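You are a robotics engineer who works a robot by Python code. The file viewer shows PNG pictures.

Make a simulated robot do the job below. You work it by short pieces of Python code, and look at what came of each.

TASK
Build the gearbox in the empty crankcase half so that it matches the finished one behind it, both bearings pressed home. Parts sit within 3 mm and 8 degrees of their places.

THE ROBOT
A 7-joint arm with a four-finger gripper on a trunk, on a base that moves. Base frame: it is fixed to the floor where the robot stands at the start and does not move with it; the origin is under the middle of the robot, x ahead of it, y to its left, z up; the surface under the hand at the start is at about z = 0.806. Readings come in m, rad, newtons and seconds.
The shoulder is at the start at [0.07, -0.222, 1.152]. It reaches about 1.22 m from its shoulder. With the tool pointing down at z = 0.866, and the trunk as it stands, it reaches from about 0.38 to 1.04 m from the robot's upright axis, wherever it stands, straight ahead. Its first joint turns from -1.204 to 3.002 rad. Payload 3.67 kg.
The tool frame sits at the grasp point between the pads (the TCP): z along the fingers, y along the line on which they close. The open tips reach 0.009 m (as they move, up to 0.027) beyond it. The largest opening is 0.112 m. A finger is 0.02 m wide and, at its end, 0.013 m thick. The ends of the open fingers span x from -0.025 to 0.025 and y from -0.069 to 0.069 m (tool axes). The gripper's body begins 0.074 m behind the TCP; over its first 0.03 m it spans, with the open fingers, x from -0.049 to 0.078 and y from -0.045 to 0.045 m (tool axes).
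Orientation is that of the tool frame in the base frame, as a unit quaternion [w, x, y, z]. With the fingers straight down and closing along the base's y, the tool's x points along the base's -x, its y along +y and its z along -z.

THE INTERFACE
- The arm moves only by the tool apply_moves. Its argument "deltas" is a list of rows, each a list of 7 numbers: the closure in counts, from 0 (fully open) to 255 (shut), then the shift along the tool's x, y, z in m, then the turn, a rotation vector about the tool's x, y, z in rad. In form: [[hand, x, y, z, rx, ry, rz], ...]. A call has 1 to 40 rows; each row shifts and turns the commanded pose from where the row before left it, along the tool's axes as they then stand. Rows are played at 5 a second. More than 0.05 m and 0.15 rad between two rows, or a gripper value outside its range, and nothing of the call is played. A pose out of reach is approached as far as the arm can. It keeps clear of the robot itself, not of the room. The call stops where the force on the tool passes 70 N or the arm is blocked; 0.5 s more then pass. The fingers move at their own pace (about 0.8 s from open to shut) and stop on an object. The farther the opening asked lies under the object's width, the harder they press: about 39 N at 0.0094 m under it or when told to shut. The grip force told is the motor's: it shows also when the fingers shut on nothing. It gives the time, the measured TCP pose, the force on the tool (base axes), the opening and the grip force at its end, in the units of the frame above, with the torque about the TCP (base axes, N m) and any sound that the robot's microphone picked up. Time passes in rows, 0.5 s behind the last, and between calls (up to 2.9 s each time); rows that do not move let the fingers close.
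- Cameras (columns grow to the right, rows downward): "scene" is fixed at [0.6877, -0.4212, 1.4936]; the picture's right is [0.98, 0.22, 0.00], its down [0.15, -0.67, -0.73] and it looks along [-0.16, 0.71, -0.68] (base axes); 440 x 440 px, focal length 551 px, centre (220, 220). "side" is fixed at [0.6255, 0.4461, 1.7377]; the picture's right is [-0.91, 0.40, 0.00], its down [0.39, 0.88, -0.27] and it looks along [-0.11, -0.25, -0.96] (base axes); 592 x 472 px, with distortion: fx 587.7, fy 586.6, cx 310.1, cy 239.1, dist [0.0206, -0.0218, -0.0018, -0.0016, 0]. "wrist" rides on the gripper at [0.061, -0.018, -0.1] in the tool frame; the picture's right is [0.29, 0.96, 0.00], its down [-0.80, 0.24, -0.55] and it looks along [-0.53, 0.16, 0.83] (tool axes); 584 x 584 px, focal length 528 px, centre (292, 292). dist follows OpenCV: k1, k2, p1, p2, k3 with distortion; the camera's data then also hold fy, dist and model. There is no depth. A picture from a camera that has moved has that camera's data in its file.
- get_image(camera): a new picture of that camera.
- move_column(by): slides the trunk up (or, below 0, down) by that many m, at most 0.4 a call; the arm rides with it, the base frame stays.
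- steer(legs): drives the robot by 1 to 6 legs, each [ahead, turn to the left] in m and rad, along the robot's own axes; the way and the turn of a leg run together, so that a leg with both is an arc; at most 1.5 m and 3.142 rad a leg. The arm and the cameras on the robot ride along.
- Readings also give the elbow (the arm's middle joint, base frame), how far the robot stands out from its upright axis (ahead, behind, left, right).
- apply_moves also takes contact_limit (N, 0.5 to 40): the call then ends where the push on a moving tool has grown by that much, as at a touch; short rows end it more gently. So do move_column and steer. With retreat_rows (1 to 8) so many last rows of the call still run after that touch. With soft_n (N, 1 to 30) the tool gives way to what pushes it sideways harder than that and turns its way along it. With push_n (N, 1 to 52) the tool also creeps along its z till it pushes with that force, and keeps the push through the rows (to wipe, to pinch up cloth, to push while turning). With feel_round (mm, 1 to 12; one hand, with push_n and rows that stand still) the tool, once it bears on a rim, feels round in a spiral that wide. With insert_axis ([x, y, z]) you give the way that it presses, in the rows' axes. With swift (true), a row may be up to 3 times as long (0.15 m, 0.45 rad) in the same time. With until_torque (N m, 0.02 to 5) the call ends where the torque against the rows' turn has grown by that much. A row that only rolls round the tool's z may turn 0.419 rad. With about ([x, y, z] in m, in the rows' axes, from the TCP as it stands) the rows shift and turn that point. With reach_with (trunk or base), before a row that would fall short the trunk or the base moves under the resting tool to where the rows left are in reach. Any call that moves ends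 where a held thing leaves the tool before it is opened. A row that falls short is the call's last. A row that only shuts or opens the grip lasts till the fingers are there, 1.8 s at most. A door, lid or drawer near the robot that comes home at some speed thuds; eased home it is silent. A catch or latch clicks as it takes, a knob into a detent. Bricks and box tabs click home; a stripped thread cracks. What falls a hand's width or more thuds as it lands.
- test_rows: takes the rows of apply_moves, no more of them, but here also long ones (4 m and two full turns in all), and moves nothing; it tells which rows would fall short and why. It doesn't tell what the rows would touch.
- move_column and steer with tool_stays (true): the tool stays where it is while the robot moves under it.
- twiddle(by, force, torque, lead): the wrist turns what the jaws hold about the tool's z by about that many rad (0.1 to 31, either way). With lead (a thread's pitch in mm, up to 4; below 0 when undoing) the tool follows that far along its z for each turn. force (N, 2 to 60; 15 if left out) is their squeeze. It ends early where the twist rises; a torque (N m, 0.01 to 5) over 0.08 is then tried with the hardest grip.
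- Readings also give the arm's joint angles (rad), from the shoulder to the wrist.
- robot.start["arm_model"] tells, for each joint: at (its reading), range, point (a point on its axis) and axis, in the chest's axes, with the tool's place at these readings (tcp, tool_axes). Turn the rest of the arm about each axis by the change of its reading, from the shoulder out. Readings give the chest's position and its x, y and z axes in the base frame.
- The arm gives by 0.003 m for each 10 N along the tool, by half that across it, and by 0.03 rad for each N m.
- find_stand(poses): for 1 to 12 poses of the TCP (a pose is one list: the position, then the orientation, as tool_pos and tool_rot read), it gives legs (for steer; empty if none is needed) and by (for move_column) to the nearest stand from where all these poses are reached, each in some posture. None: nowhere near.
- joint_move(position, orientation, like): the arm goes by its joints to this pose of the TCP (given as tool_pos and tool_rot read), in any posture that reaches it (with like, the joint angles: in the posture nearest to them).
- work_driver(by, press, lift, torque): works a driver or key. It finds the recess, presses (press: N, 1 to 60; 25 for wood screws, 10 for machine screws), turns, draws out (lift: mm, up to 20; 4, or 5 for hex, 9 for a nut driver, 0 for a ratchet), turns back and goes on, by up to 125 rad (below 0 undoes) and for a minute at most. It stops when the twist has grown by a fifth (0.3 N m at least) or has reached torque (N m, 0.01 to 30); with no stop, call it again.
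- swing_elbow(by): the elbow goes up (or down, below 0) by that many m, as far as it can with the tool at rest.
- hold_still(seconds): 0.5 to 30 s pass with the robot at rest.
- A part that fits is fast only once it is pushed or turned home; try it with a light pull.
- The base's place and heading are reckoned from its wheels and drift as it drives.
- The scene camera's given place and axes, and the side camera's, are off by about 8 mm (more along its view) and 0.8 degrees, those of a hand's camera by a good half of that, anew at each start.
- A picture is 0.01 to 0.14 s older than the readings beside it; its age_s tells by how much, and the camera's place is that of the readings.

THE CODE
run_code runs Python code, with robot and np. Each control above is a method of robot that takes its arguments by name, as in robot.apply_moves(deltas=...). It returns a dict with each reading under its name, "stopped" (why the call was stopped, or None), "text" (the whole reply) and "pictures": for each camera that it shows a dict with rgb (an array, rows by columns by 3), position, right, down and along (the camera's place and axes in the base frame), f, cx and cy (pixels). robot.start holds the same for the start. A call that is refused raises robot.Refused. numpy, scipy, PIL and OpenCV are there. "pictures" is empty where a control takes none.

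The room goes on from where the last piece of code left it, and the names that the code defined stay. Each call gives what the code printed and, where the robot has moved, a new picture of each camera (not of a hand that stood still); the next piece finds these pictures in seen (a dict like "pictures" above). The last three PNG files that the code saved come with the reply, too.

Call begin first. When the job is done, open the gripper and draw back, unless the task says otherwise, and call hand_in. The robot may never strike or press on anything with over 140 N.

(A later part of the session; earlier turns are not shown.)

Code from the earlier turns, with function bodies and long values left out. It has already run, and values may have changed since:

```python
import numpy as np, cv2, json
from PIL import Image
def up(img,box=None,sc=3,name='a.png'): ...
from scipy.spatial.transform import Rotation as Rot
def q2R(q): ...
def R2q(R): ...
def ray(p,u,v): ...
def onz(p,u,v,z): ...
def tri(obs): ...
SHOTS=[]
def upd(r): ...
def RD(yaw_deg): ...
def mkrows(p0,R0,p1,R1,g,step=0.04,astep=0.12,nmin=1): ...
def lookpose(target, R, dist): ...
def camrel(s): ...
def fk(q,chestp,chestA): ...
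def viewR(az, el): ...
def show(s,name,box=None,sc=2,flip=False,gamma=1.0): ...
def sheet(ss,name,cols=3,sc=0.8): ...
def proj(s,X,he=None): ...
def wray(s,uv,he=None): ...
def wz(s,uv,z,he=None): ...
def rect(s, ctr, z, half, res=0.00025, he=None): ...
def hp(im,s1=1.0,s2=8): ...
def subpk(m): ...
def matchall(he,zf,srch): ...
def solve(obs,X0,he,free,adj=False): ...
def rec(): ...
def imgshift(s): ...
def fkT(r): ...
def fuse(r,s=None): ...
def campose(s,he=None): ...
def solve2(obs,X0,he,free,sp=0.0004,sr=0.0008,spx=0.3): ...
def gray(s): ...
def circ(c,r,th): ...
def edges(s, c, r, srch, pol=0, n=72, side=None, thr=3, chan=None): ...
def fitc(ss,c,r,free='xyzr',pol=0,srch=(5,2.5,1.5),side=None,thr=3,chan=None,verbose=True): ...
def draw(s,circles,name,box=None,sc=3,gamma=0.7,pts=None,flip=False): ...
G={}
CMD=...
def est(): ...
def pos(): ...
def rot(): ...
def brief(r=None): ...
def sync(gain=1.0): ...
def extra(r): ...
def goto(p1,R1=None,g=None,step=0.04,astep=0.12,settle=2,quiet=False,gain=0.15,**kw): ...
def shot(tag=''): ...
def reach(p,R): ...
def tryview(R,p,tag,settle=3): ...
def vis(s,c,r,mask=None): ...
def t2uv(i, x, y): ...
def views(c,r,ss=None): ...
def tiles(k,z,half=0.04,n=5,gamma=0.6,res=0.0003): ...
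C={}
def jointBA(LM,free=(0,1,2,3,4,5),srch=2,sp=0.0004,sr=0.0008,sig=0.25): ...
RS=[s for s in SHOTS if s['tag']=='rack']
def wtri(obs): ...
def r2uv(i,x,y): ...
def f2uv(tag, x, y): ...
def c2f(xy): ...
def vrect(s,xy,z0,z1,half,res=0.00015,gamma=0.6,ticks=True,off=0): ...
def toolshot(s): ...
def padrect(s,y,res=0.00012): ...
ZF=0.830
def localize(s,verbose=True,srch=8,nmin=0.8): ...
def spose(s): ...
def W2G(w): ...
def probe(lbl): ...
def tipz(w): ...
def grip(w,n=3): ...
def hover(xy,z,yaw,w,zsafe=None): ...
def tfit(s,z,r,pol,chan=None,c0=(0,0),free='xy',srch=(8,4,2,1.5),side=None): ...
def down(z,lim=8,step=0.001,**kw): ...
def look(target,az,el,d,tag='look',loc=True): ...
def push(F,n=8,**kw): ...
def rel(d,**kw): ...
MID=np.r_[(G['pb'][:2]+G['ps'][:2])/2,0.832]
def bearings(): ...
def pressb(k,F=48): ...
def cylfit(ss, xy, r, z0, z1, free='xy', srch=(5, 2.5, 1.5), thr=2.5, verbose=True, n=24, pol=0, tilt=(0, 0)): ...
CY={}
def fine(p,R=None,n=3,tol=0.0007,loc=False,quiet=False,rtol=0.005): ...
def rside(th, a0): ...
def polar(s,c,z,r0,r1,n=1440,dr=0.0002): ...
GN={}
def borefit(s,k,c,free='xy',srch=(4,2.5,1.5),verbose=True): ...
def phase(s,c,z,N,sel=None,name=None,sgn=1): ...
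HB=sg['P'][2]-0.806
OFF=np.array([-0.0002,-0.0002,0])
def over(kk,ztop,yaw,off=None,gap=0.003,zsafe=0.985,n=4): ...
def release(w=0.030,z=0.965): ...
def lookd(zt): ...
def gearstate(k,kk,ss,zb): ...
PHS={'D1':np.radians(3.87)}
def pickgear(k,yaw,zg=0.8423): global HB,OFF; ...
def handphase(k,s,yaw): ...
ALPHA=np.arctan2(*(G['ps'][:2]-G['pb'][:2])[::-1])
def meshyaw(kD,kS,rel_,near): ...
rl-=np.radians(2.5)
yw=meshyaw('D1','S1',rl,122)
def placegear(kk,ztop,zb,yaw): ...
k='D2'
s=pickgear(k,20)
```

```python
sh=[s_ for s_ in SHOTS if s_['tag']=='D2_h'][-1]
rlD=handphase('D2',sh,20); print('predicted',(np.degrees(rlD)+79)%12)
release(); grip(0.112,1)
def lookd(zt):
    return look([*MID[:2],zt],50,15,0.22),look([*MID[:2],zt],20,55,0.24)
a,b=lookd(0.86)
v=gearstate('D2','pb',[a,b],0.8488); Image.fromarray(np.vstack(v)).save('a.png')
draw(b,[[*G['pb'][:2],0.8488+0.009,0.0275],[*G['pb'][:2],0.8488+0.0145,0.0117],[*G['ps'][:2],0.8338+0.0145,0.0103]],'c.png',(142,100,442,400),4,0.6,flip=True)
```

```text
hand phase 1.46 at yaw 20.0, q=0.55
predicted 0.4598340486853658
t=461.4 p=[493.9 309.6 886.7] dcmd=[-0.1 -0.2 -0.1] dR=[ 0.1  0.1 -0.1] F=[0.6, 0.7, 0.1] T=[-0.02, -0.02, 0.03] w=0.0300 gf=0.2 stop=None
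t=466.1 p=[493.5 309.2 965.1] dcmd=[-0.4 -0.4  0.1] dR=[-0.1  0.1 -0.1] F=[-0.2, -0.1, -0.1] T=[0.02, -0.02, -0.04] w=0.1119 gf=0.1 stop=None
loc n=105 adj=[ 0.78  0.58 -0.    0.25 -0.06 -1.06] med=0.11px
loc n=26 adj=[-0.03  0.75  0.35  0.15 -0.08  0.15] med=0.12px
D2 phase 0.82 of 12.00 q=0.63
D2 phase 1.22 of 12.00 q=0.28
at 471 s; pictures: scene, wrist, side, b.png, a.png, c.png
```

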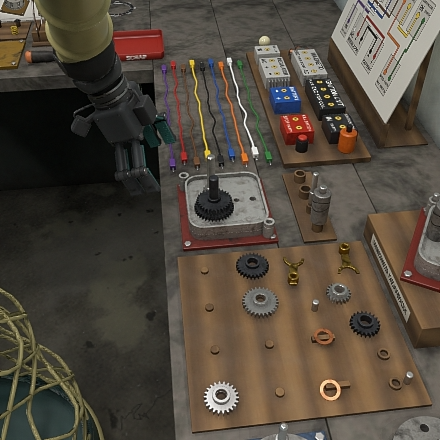

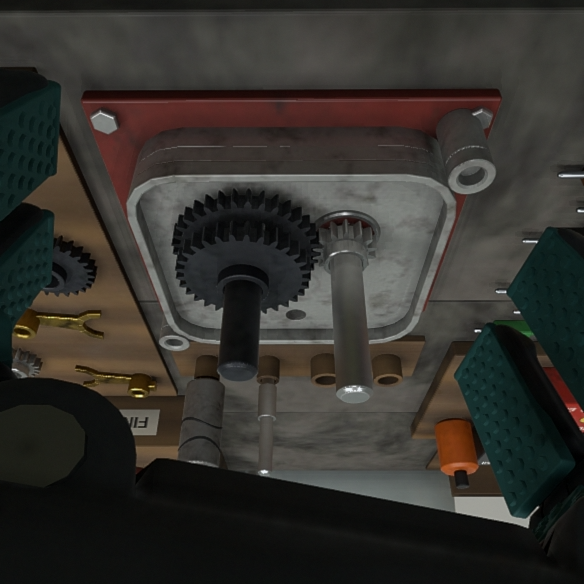

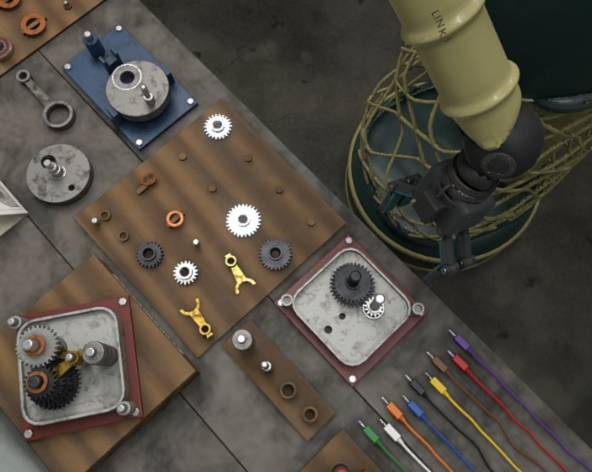

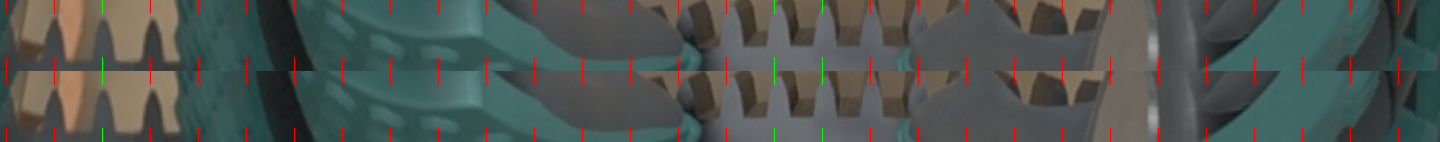

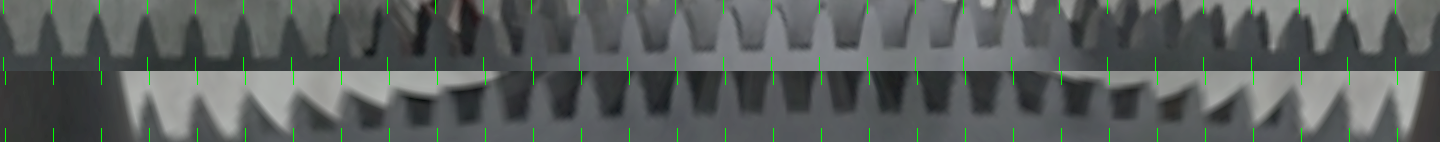

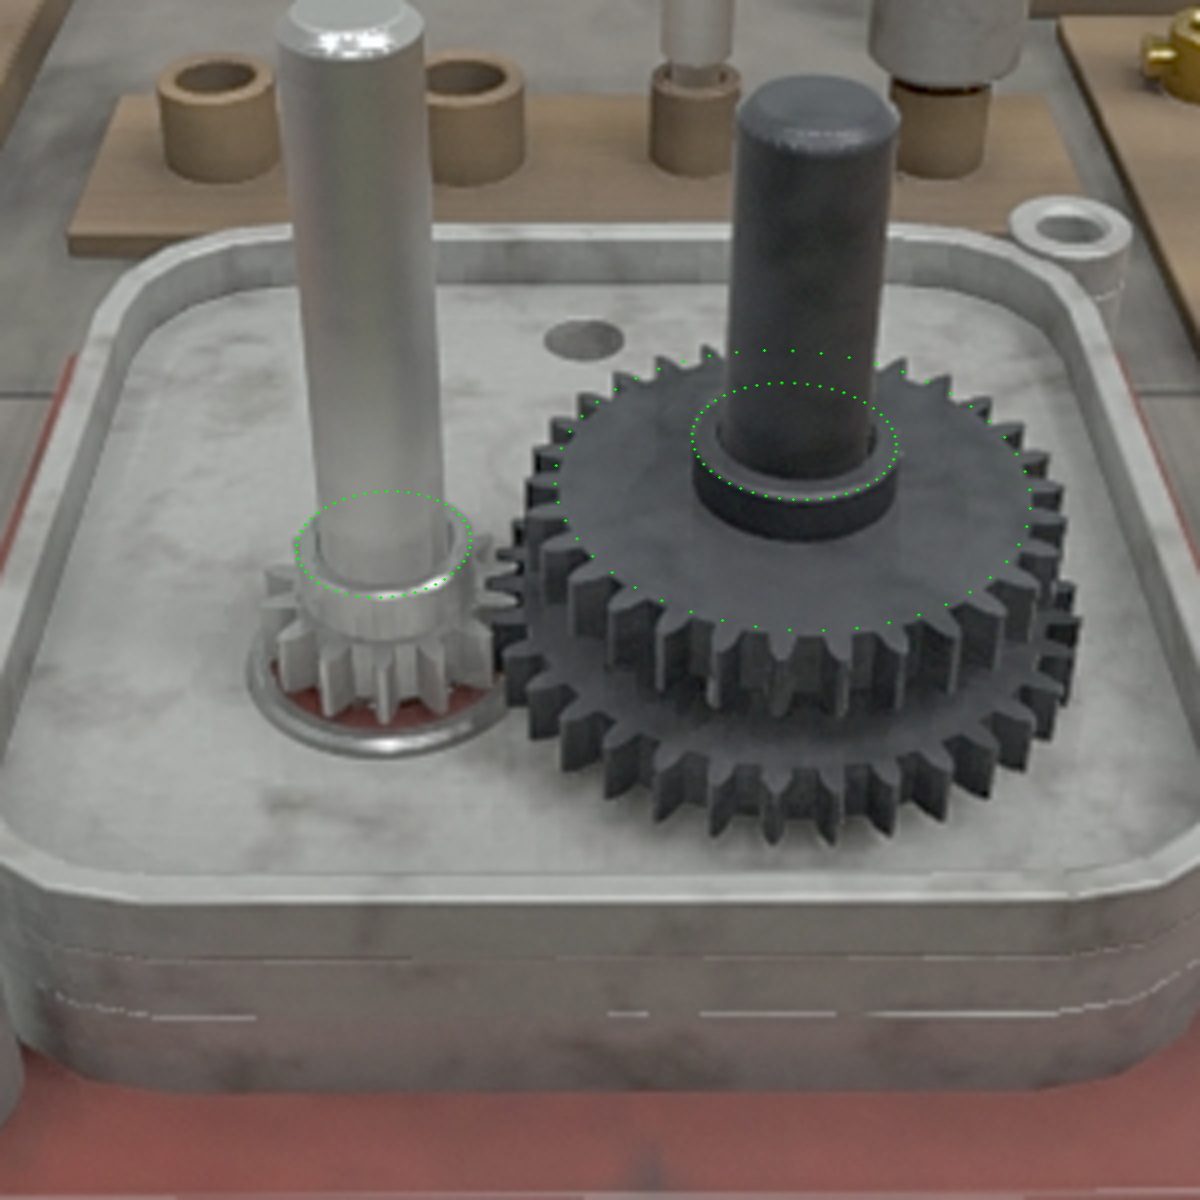

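```python
PHS['D2']=np.radians(0.7)
k='S2'; s=pickgear(k,100)
rl=handphase(k,s,100); yw=meshyaw('D2','S2',rl,115); print('yaw',yw)
```

```text
t=476.9 p=[728.6 183.1 861.4] dcmd=[ 1.   0.3 -0.6] dR=[-0.1  0.1 -0.1] F=[0.2, -0.4, -0.3] T=[-0.01, 0.03, -0.03] w=0.0314 gf=0.0 stop=None
fine it 1 err [ 0.52  0.38 -0.3 ] rot [-2.4  1.  -2.5] 
seen off [0.23 0.02]
t=479.6 p=[727.7 182.3 843.1] dcmd=[ 0.1 -0.4  0.8] dR=[-0.1  0.1 -0.1] F=[-0.2, 0.6, 0.3] T=[0.02, 0.0, -0.02] w=0.0314 gf=0.1 stop=None
fine it 0 err [ 0.32 -0.67  0.64] rot [-1.3  1.  -1.4] 
t=480.4 p=[727.3 183.1 842.7] dcmd=[-0.3  0.4  0.4] dR=[-0.   0.1 -0.1] F=[0.1, 0.2, 0.8] T=[0.03, -0.02, 0.0] w=0.0213 gf=7.9 stop=None
t=481.4 p=[727.3 183.1 842.7] dcmd=[-0.2  0.3  0.4] dR=[-0.   0.1 -0.1] F=[-0.1, -0.4, 0.5] T=[0.0, 0.0, -0.01] w=0.0213 gf=36.1 stop=None
HB 0.03697388679500446
t=484.4 p=[727.7 182.4 894.1] dcmd=[ 0.2 -0.3 -0.2] dR=[-0.   0.1 -0.2] F=[-0.3, 0.0, 0.1] T=[-0.01, 0.02, -0.02] w=0.0213 gf=36.5 stop=None
circle [ 0.19 -0.16 22.47  7.89] n 53 med 0.064
hand phase -9.95 at yaw 100.0, q=0.39
yaw 112.34367862904207
at 484 s; pictures: scene, wrist, side, a.png, b.png
```

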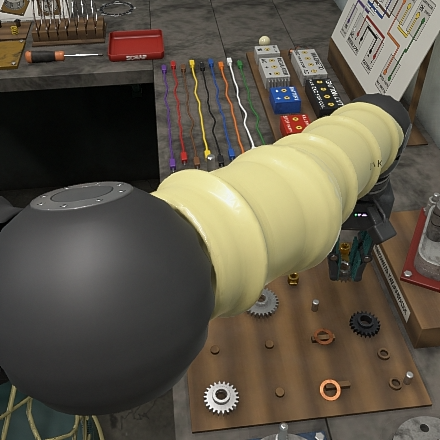

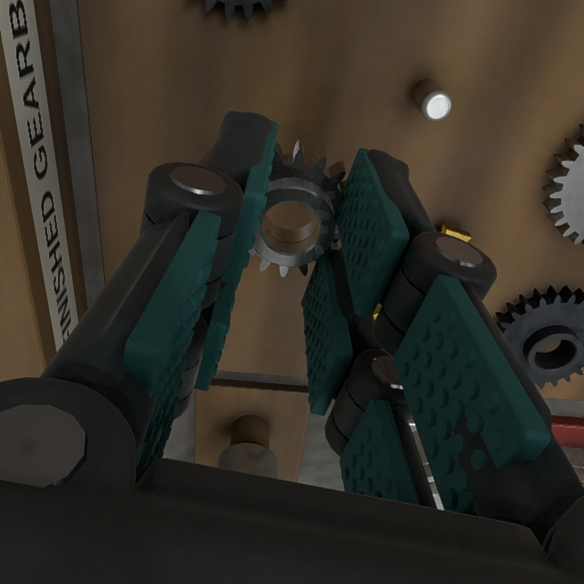

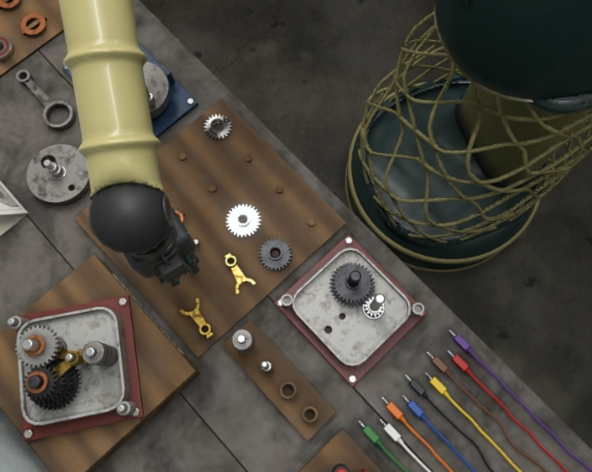

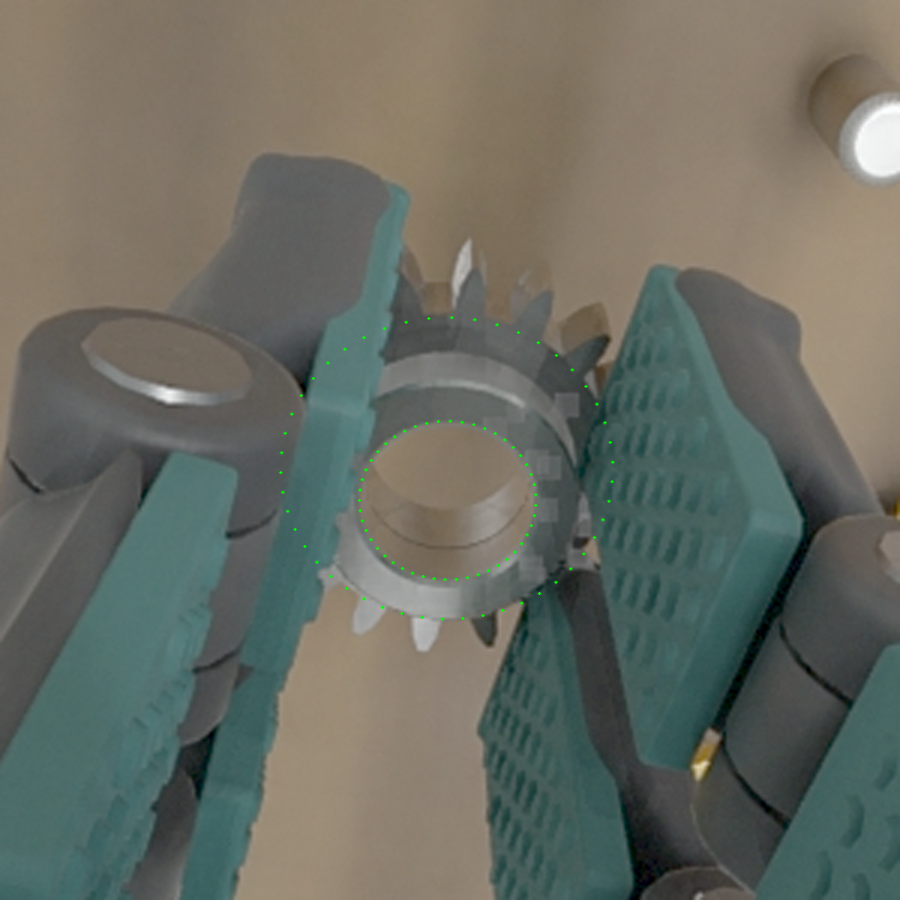

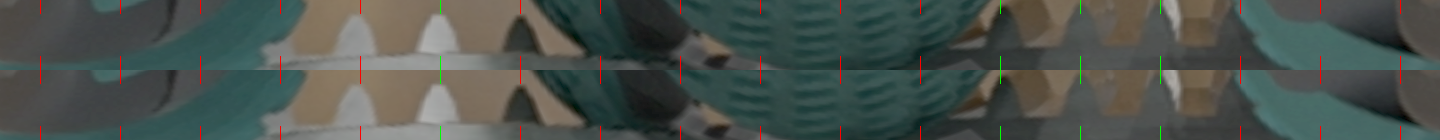

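```python
e=placegear('ps',0.9156,0.8488,yw)
```

```text
t=488.5 p=[476.4 355.5 962. ] dcmd=[-1.2  0.8 -2.6] dR=[ 0.2  0.  -0.3] F=[-0.5, -1.0, -0.7] T=[-0.01, -0.01, 0.03] w=0.0213 gf=36.2 stop=None
fine it 4 err [-0.13 -1.38  0.57] rot [ 3.5  0.4 -3.7] loc
t=495.1 p=[478.6 353.6 941.3] dcmd=[ 0.9 -1.1  0.7] dR=[ 0.2  0.1 -0.2] F=[-0.8, 0.2, -0.8] T=[0.02, 0.01, 0.02] w=0.0213 gf=36.1 stop=None
t=499.1 p=[477.5 353.1 898.8] dcmd=[-0.2 -1.6  0.1] dR=[ 0.2  0.1 -0.2] F=[-0.6, 1.0, 0.1] T=[0.02, 0.01, 0.02] w=0.0213 gf=36.4 stop=None
fine it 1 err [-0.19  0.19  0.02] rot [ 2.3  0.7 -4. ] loc
t=504.0 p=[478.  354.2 886.3] dcmd=[ 0.3 -0.6  0.8] dR=[ 0.1  0.  -0.3] F=[0.7, 0.3, 2.5] T=[0.03, 0.05, 0.01] w=0.0213 gf=36.3 stop=stopped in row 18: the force on the tool changed by as much as was asked; the commanded pose now lies on the row's line, as far along as the tool got
loc n=31 adj=[-0.39  0.1  -0.35 -0.01 -0.03 -0.19] med=0.15px
xy err, bottom z [ -0.0088  -0.3621 848.8905]
at 504 s; pictures: scene, wrist, side, b.png
```

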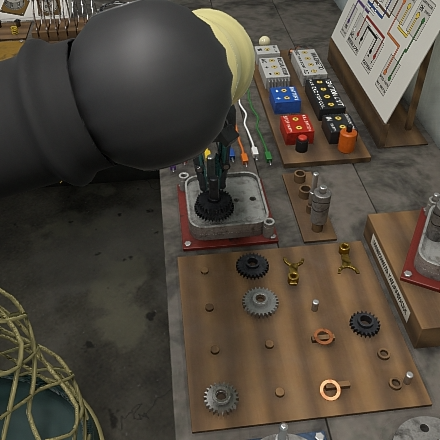

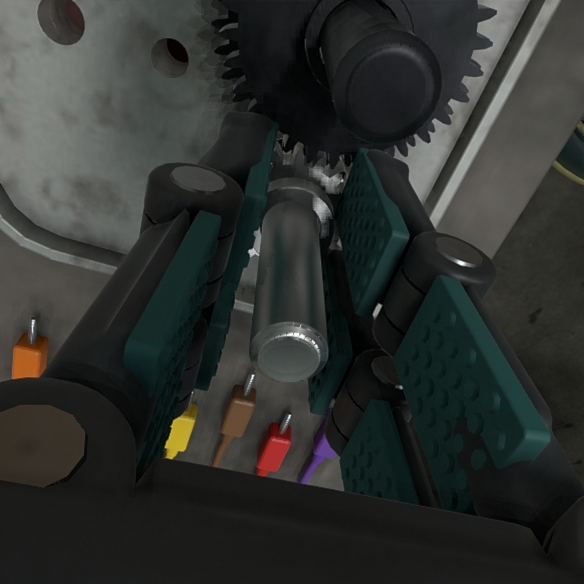

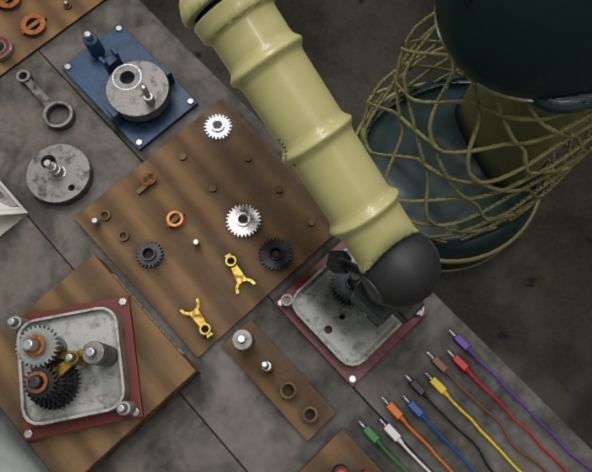

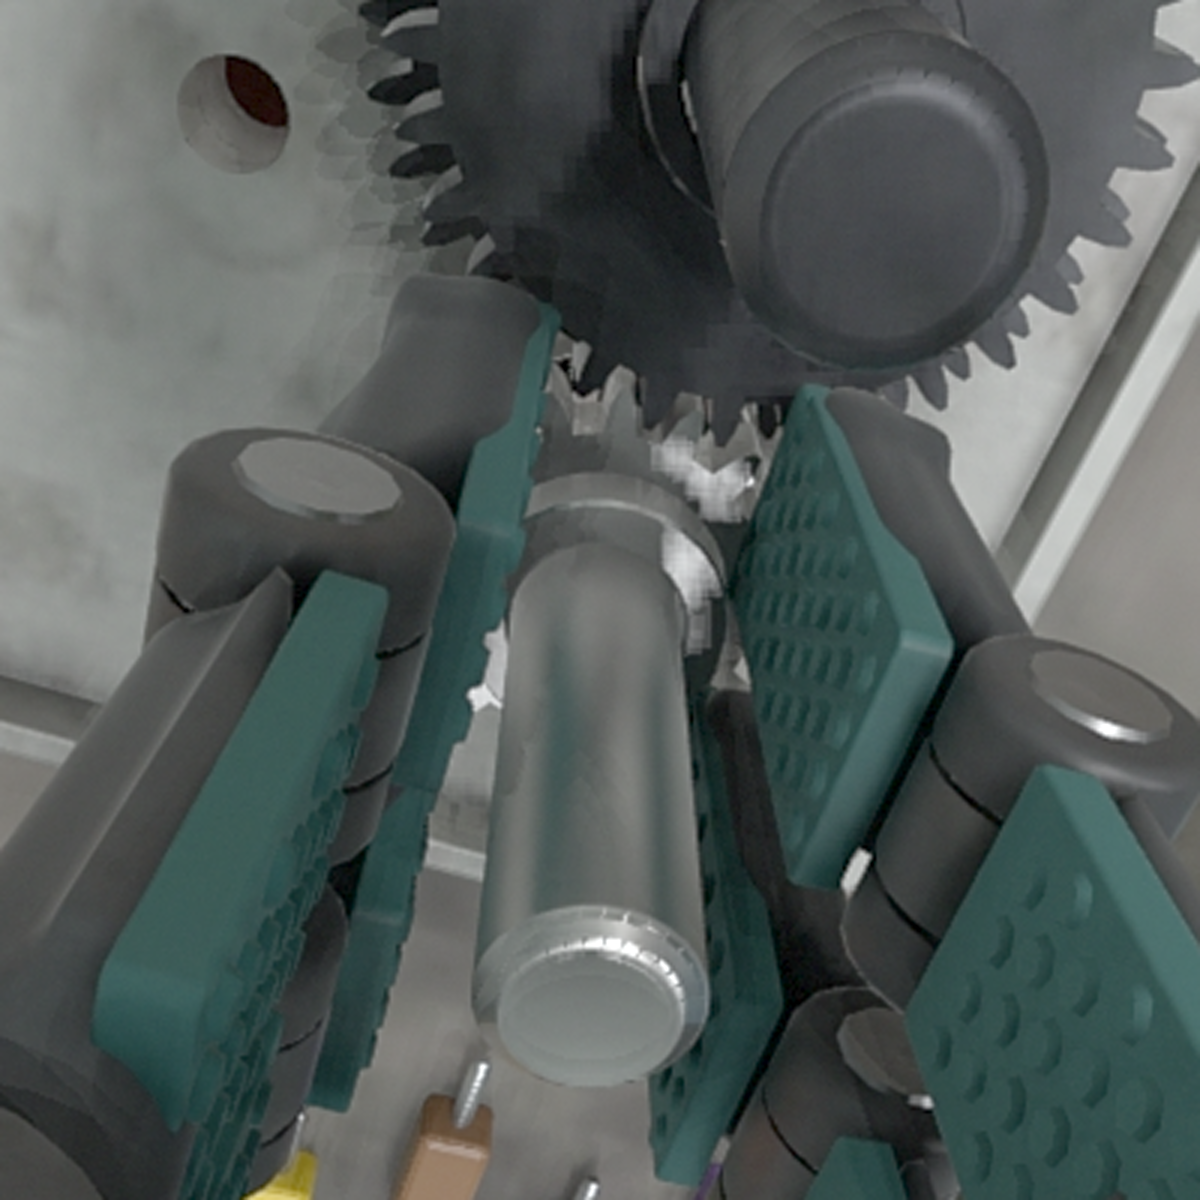

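```python
release(); grip(0.112,1)
goto([0.58,0.22,0.985],RD(60),quiet=True,settle=0,gain=0)
F1c=C['F1'][:3]+[-0.003,0.02,-0.008]; F2c=C['F2'][:3]+[0.006,-0.02,-0.008]
f1t=look(F1c,40,12,0.19,'fork',False); f1s=look(F1c,0,58,0.22,'fork',False)
goto([0.62,0.20,0.97],RD(30),quiet=True,settle=0,gain=0)
f2t=look(F2c,60,15,0.21,'fork',False); f2s=look(F2c,50,55,0.23,'fork',False)
for k,ss in (('F1',[f1t,f1s]),('F2',[f2t,f2s])): fitc(ss,C[k][:3],C[k][3],'xyzr',pol=1,srch=(4,2,1.5))
Image.fromarray(np.hstack([(255*(rect(s,c_,0.810,0.045,0.00013)[0]/255.)**0.7).astype(np.uint8) for s,c_ in ((f1t,F1c),(f2t,F2c))])).save('a.png')
show(f1s,'b.png',(172,212,412,372),5,True,0.7); show(f2s,'c.png',(172,212,412,372),5,True,0.7)
```

```text
t=504.9 p=[478.  354.2 886.2] dcmd=[ 0.3 -0.5  0.7] dR=[ 0.1  0.  -0.2] F=[-0.5, -0.3, -0.6] T=[0.04, -0.01, -0.03] w=0.0294 gf=0.0 stop=None
t=509.6 p=[476.9 353.5 964.3] dcmd=[-1.  -0.8 -0.7] dR=[ 0.   0.1 -0.1] F=[-0.4, -0.3, 0.2] T=[0.02, 0.0, -0.03] w=0.1116 gf=0.1 stop=None
circle [654.39 194.97 820.27   6.14] n 125 med 0.051
circle [729.32 279.62 820.31   5.56] n 125 med 0.143
at 522 s; pictures: scene, wrist, side, a.png, b.png, c.png
```

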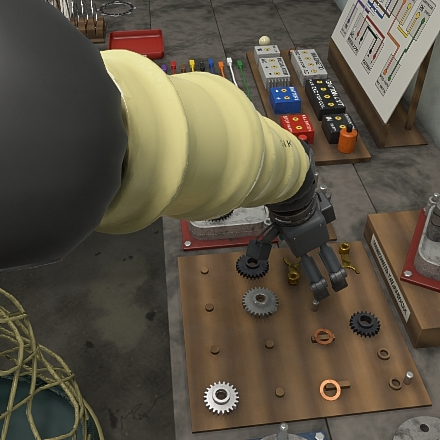

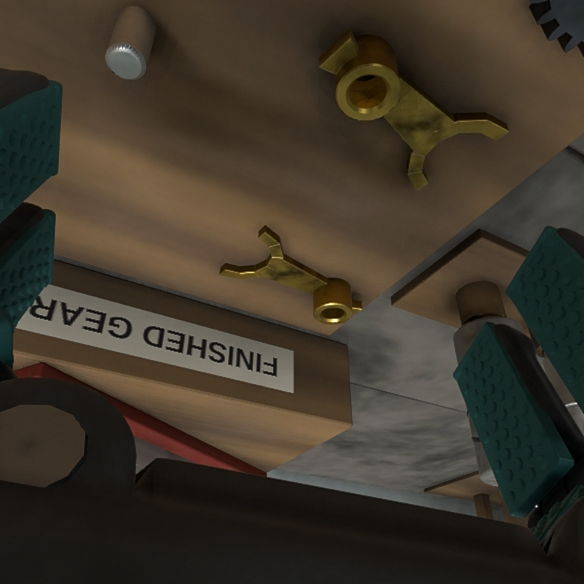

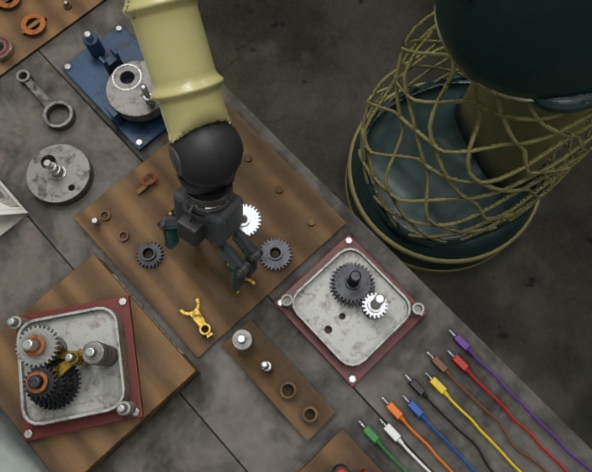

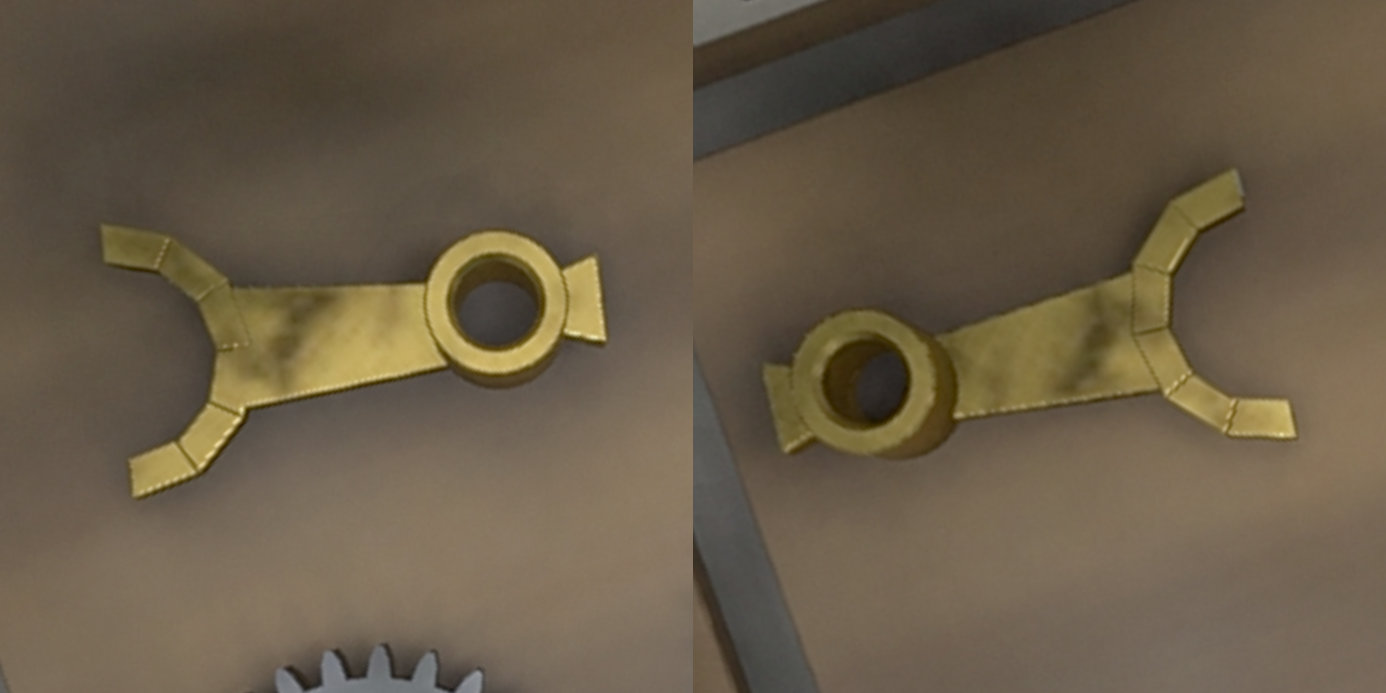

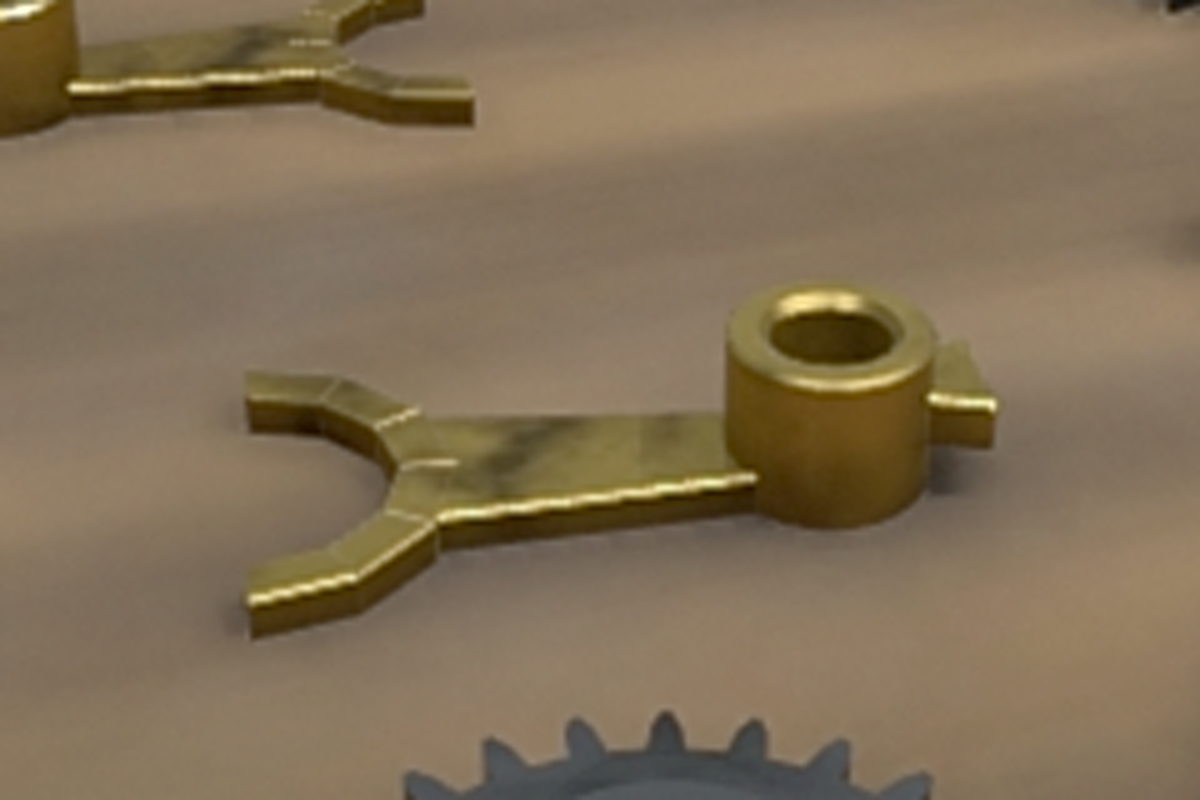

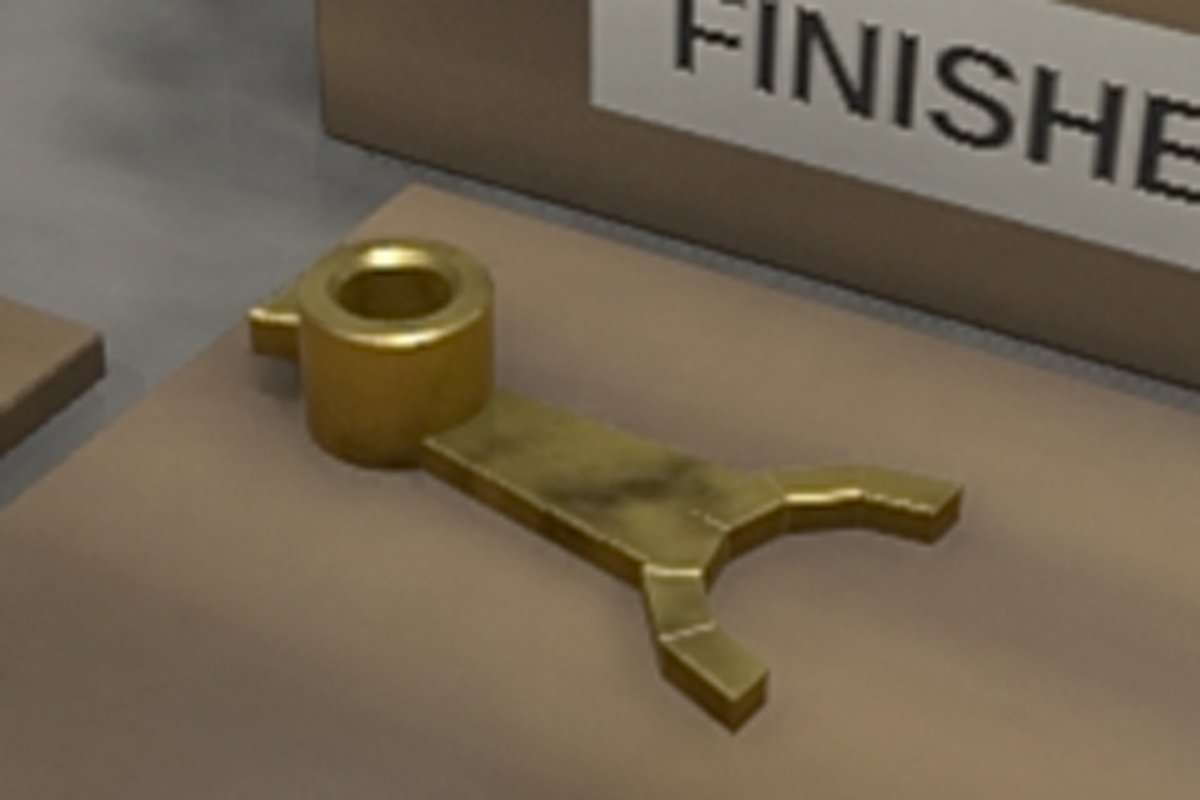

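```python
goto([*CMD['p'][:2]-[0.01,0.01],0.97],quiet=True,settle=0,gain=0)
c=np.r_[CY['rod'][:2]+[0.0004,0],0.8951]
R=RD(110); OFFR=np.array([0.015,-0.0002,0]); tp=c-R@OFFR
hover(tp,0.945,110,0.024,zsafe=0.98)
s=fine([tp[0],tp[1],0.935],R,n=1)
x=cylfit(RS+[s],c,0.005,0.862,0.89,'xy'); c[:2]=x[:2]; tp=c-R@OFFR
r=goto([tp[0],tp[1],0.900],step=0.004,contact_limit=3,gain=0)
s=fine([tp[0],tp[1],0.899],R,n=2,tol=0.0005)
x2=fitc([s],[c[0],c[1],0.8937],0.005,'xy',pol=0,side='far',srch=(5,3,2)); print('rel tool',s['R'].T@(x2[:3]-s['P'])*1e3)
draw(s,[x2,[*x2[:2],0.854,0.007]],'a.png',(172,20,472,320),4)
```

```text
t=527.5 p=[658.  386.  945.6] dcmd=[ 0.7 -1.6  0.6] dR=[-0.1 -0.2 -0.2] F=[-0.6, 0.3, 0.6] T=[-0.01, -0.02, 0.01] w=0.0239 gf=0.1 stop=None
fine it 1 err [-1.11  1.01  1.37] rot [-1.3 -4.1 -3.5] 
cyl [662.24 373.57   5.     0.     0.  ] n 175 med 0.113
t=530.7 p=[654.7 390.5 899.8] dcmd=[-2.2  2.9 -0.2] dR=[ 0.  -0.1  0.3] F=[0.0, 0.7, 0.5] T=[0.02, 0.01, 0.01] w=0.0239 gf=0.1 stop=None
fine it 2 err [ 0.3  -0.94 -0.13] rot [ 7.3 -1.9 -3.2] 
circle [662.87 373.18 893.7    5.  ] n 29 med 0.021
rel tool [14.6287 -0.7135  5.0834]
at 532 s; pictures: scene, wrist, side, a.png
```

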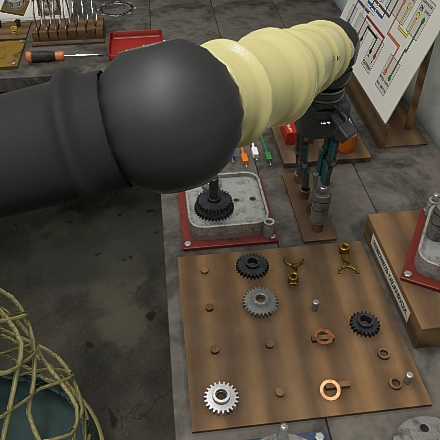

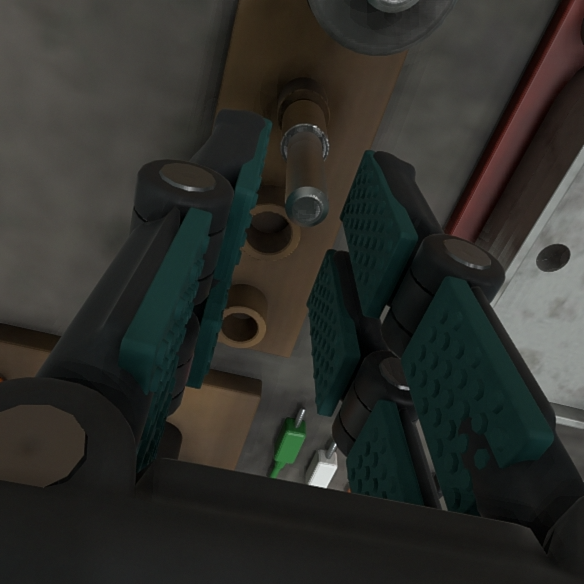

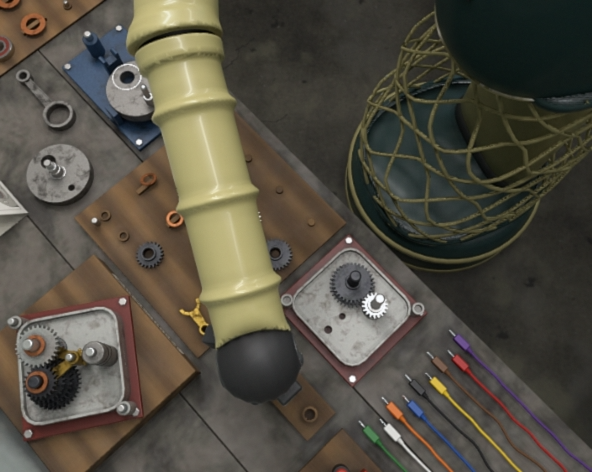

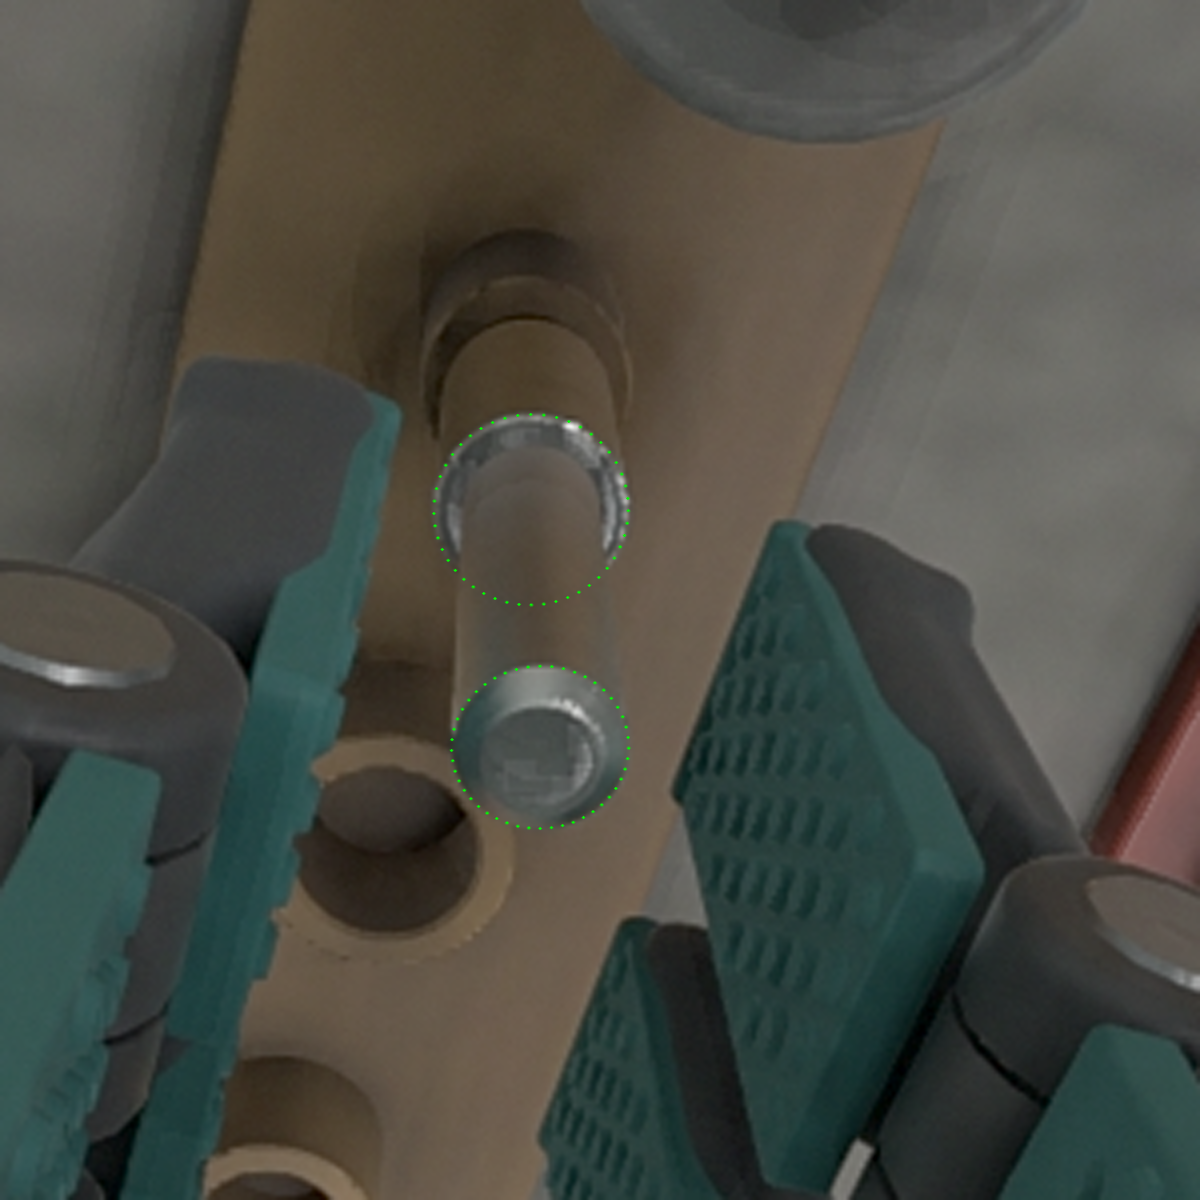

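```python
r=grip(0.008,3); r=grip(0.0,3)
sg=shot('rod_g'); print(sg['P']); HB=sg['P'][2]-0.806; Rg=sg['R']; print(Rot.from_matrix(Rg@RD(110).T).as_rotvec()*1e3)
r=rel([0,0,0.03],step=0.005,contact_limit=12)
r=rel([0,0,0.03],step=0.01)
s=shot('rod_h'); t=toolshot(s)
z1=HB-0.0483; z2=HB-0.0215
a=fitc([t],[0.0148,-0.0002,z1],0.007,'xy',pol=0,side='near',srch=(4,2,1.5))
b=fitc([t],[0.0148,-0.0002,z2],0.007,'xy',pol=0,side='near',srch=(4,2,1.5))
cc=fitc([t],[0.0148,-0.0002,HB-0.0012],0.005,'xy',pol=0,side=lambda th,a0:np.cos(th-a0)>0.3,srch=(3,2,1.5))
draw(t,[a,b,cc,[0.0146,-0.0002,sg['P'][2]-0.8937,0.005]],'a.png',(242,60,372,250),7,0.6)
```

```text
t=533.2 p=[657.1 387.1 898.4] dcmd=[ 0.2 -0.5 -0.6] dR=[ 0.4 -0.1 -0.2] F=[0.0, 0.3, 0.2] T=[-0.01, -0.04, 0.01] w=0.0101 gf=5.7 stop=None
t=534.2 p=[657.6 387.1 898.6] dcmd=[ 0.6 -0.5 -0.4] dR=[ 0.4 -0.  -0.2] F=[0.1, 0.2, 1.1] T=[-0.01, 0.04, 0.02] w=0.0101 gf=36.6 stop=None
[0.6578 0.3868 0.8987]
[ 7.4569 -0.4436 -4.4261]
t=536.2 p=[654.8 387.  928.1] dcmd=[-2.1 -0.6 -0.9] dR=[ 0.4  0.1 -0.2] F=[0.0, 0.0, 0.1] T=[0.01, -0.01, -0.01] w=0.0101 gf=37.0 stop=None
t=537.5 p=[656.3 386.  958.2] dcmd=[-0.6 -1.6 -0.8] dR=[ 0.4  0.1 -0.2] F=[0.3, 0.2, 0.0] T=[0.02, 0.03, 0.01] w=0.0101 gf=37.0 stop=None
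circle [14.58 -0.62 44.4   7.  ] n 18 med 0.057
circle [14.54 -0.1  71.2   7.  ] n 19 med 0.037
circle [15.06 -0.29 91.5   5.  ] n 22 med 0.05
at 538 s; pictures: scene, wrist, side, a.png
```

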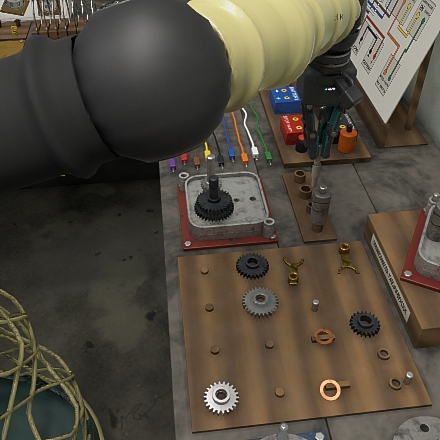

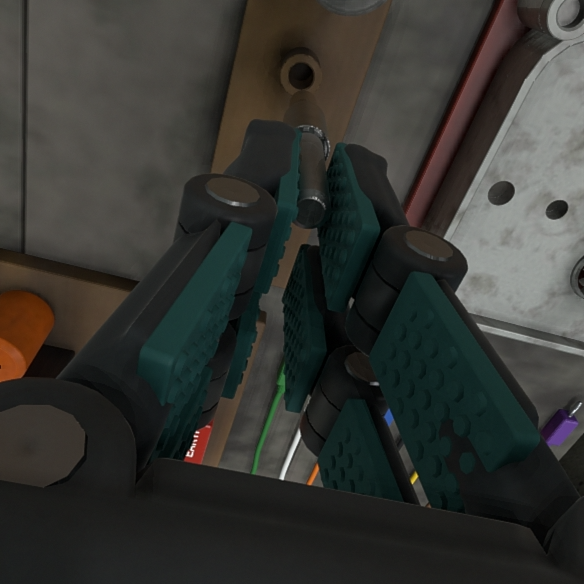

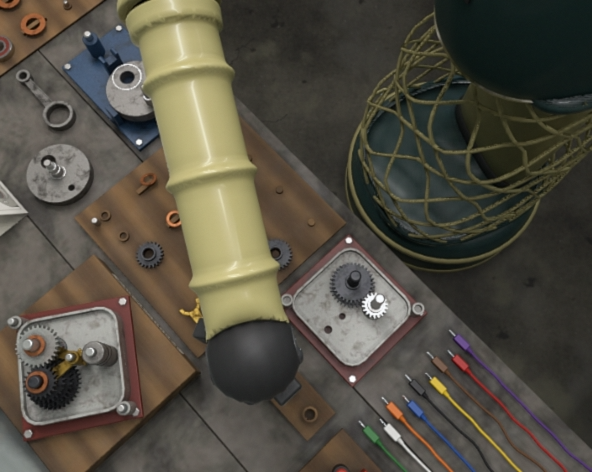

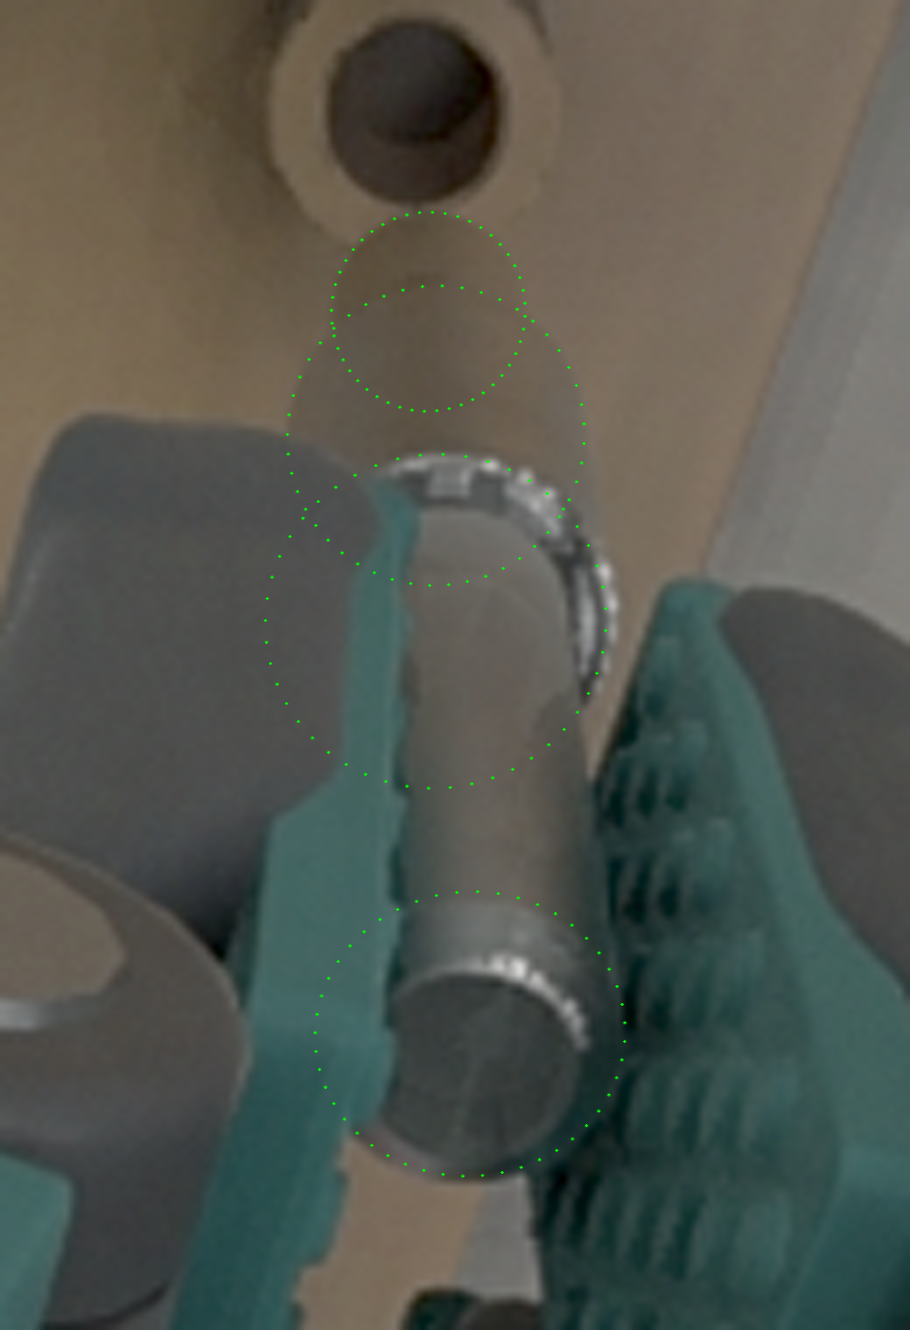

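```python
OFFR=np.array([0.0149,-0.0002,0])
goto([*CMD['p'][:2],1.03],quiet=True,settle=0,gain=0)
tg,s=over('rod',ZF,20,off=OFFR,gap=0.004,zsafe=1.03)
localize(s); t=toolshot(s)
b=fitc([t],[0.0148,-0.0002,z2],0.007,'xy',pol=0,side='near',srch=(4,2,1.5))
cc=fitc([t],[0.0148,-0.0002,HB-0.0012],0.005,'xy',pol=0,side=lambda th,a0:np.cos(th-a0)>0.3,srch=(3,2,1.5))
draw(s,[G['rod']],'a.png',(242,40,372,250),6,0.6)
```

```text
t=543.2 p=[540.7 353.2 935.2] dcmd=[-0.5  0.4  0.4] dR=[ 0.1  0.1 -0.1] F=[-0.4, -0.3, -1.3] T=[0.0, -0.01, 0.01] w=0.0101 gf=37.2 stop=None
fine it 1 err [-0.16 -0.07  0.59] rot [ 2.7  2.6 -0.3] loc
loc n=47 adj=[-0.08 -0.31  0.43 -0.15  0.   -0.27] med=0.18px
circle [14.58 -0.13 71.2   7.  ] n 34 med 0.043
circle [15.66 -0.05 91.5   5.  ] n 24 med 0.131
at 544 s; pictures: scene, wrist, side, a.png
```

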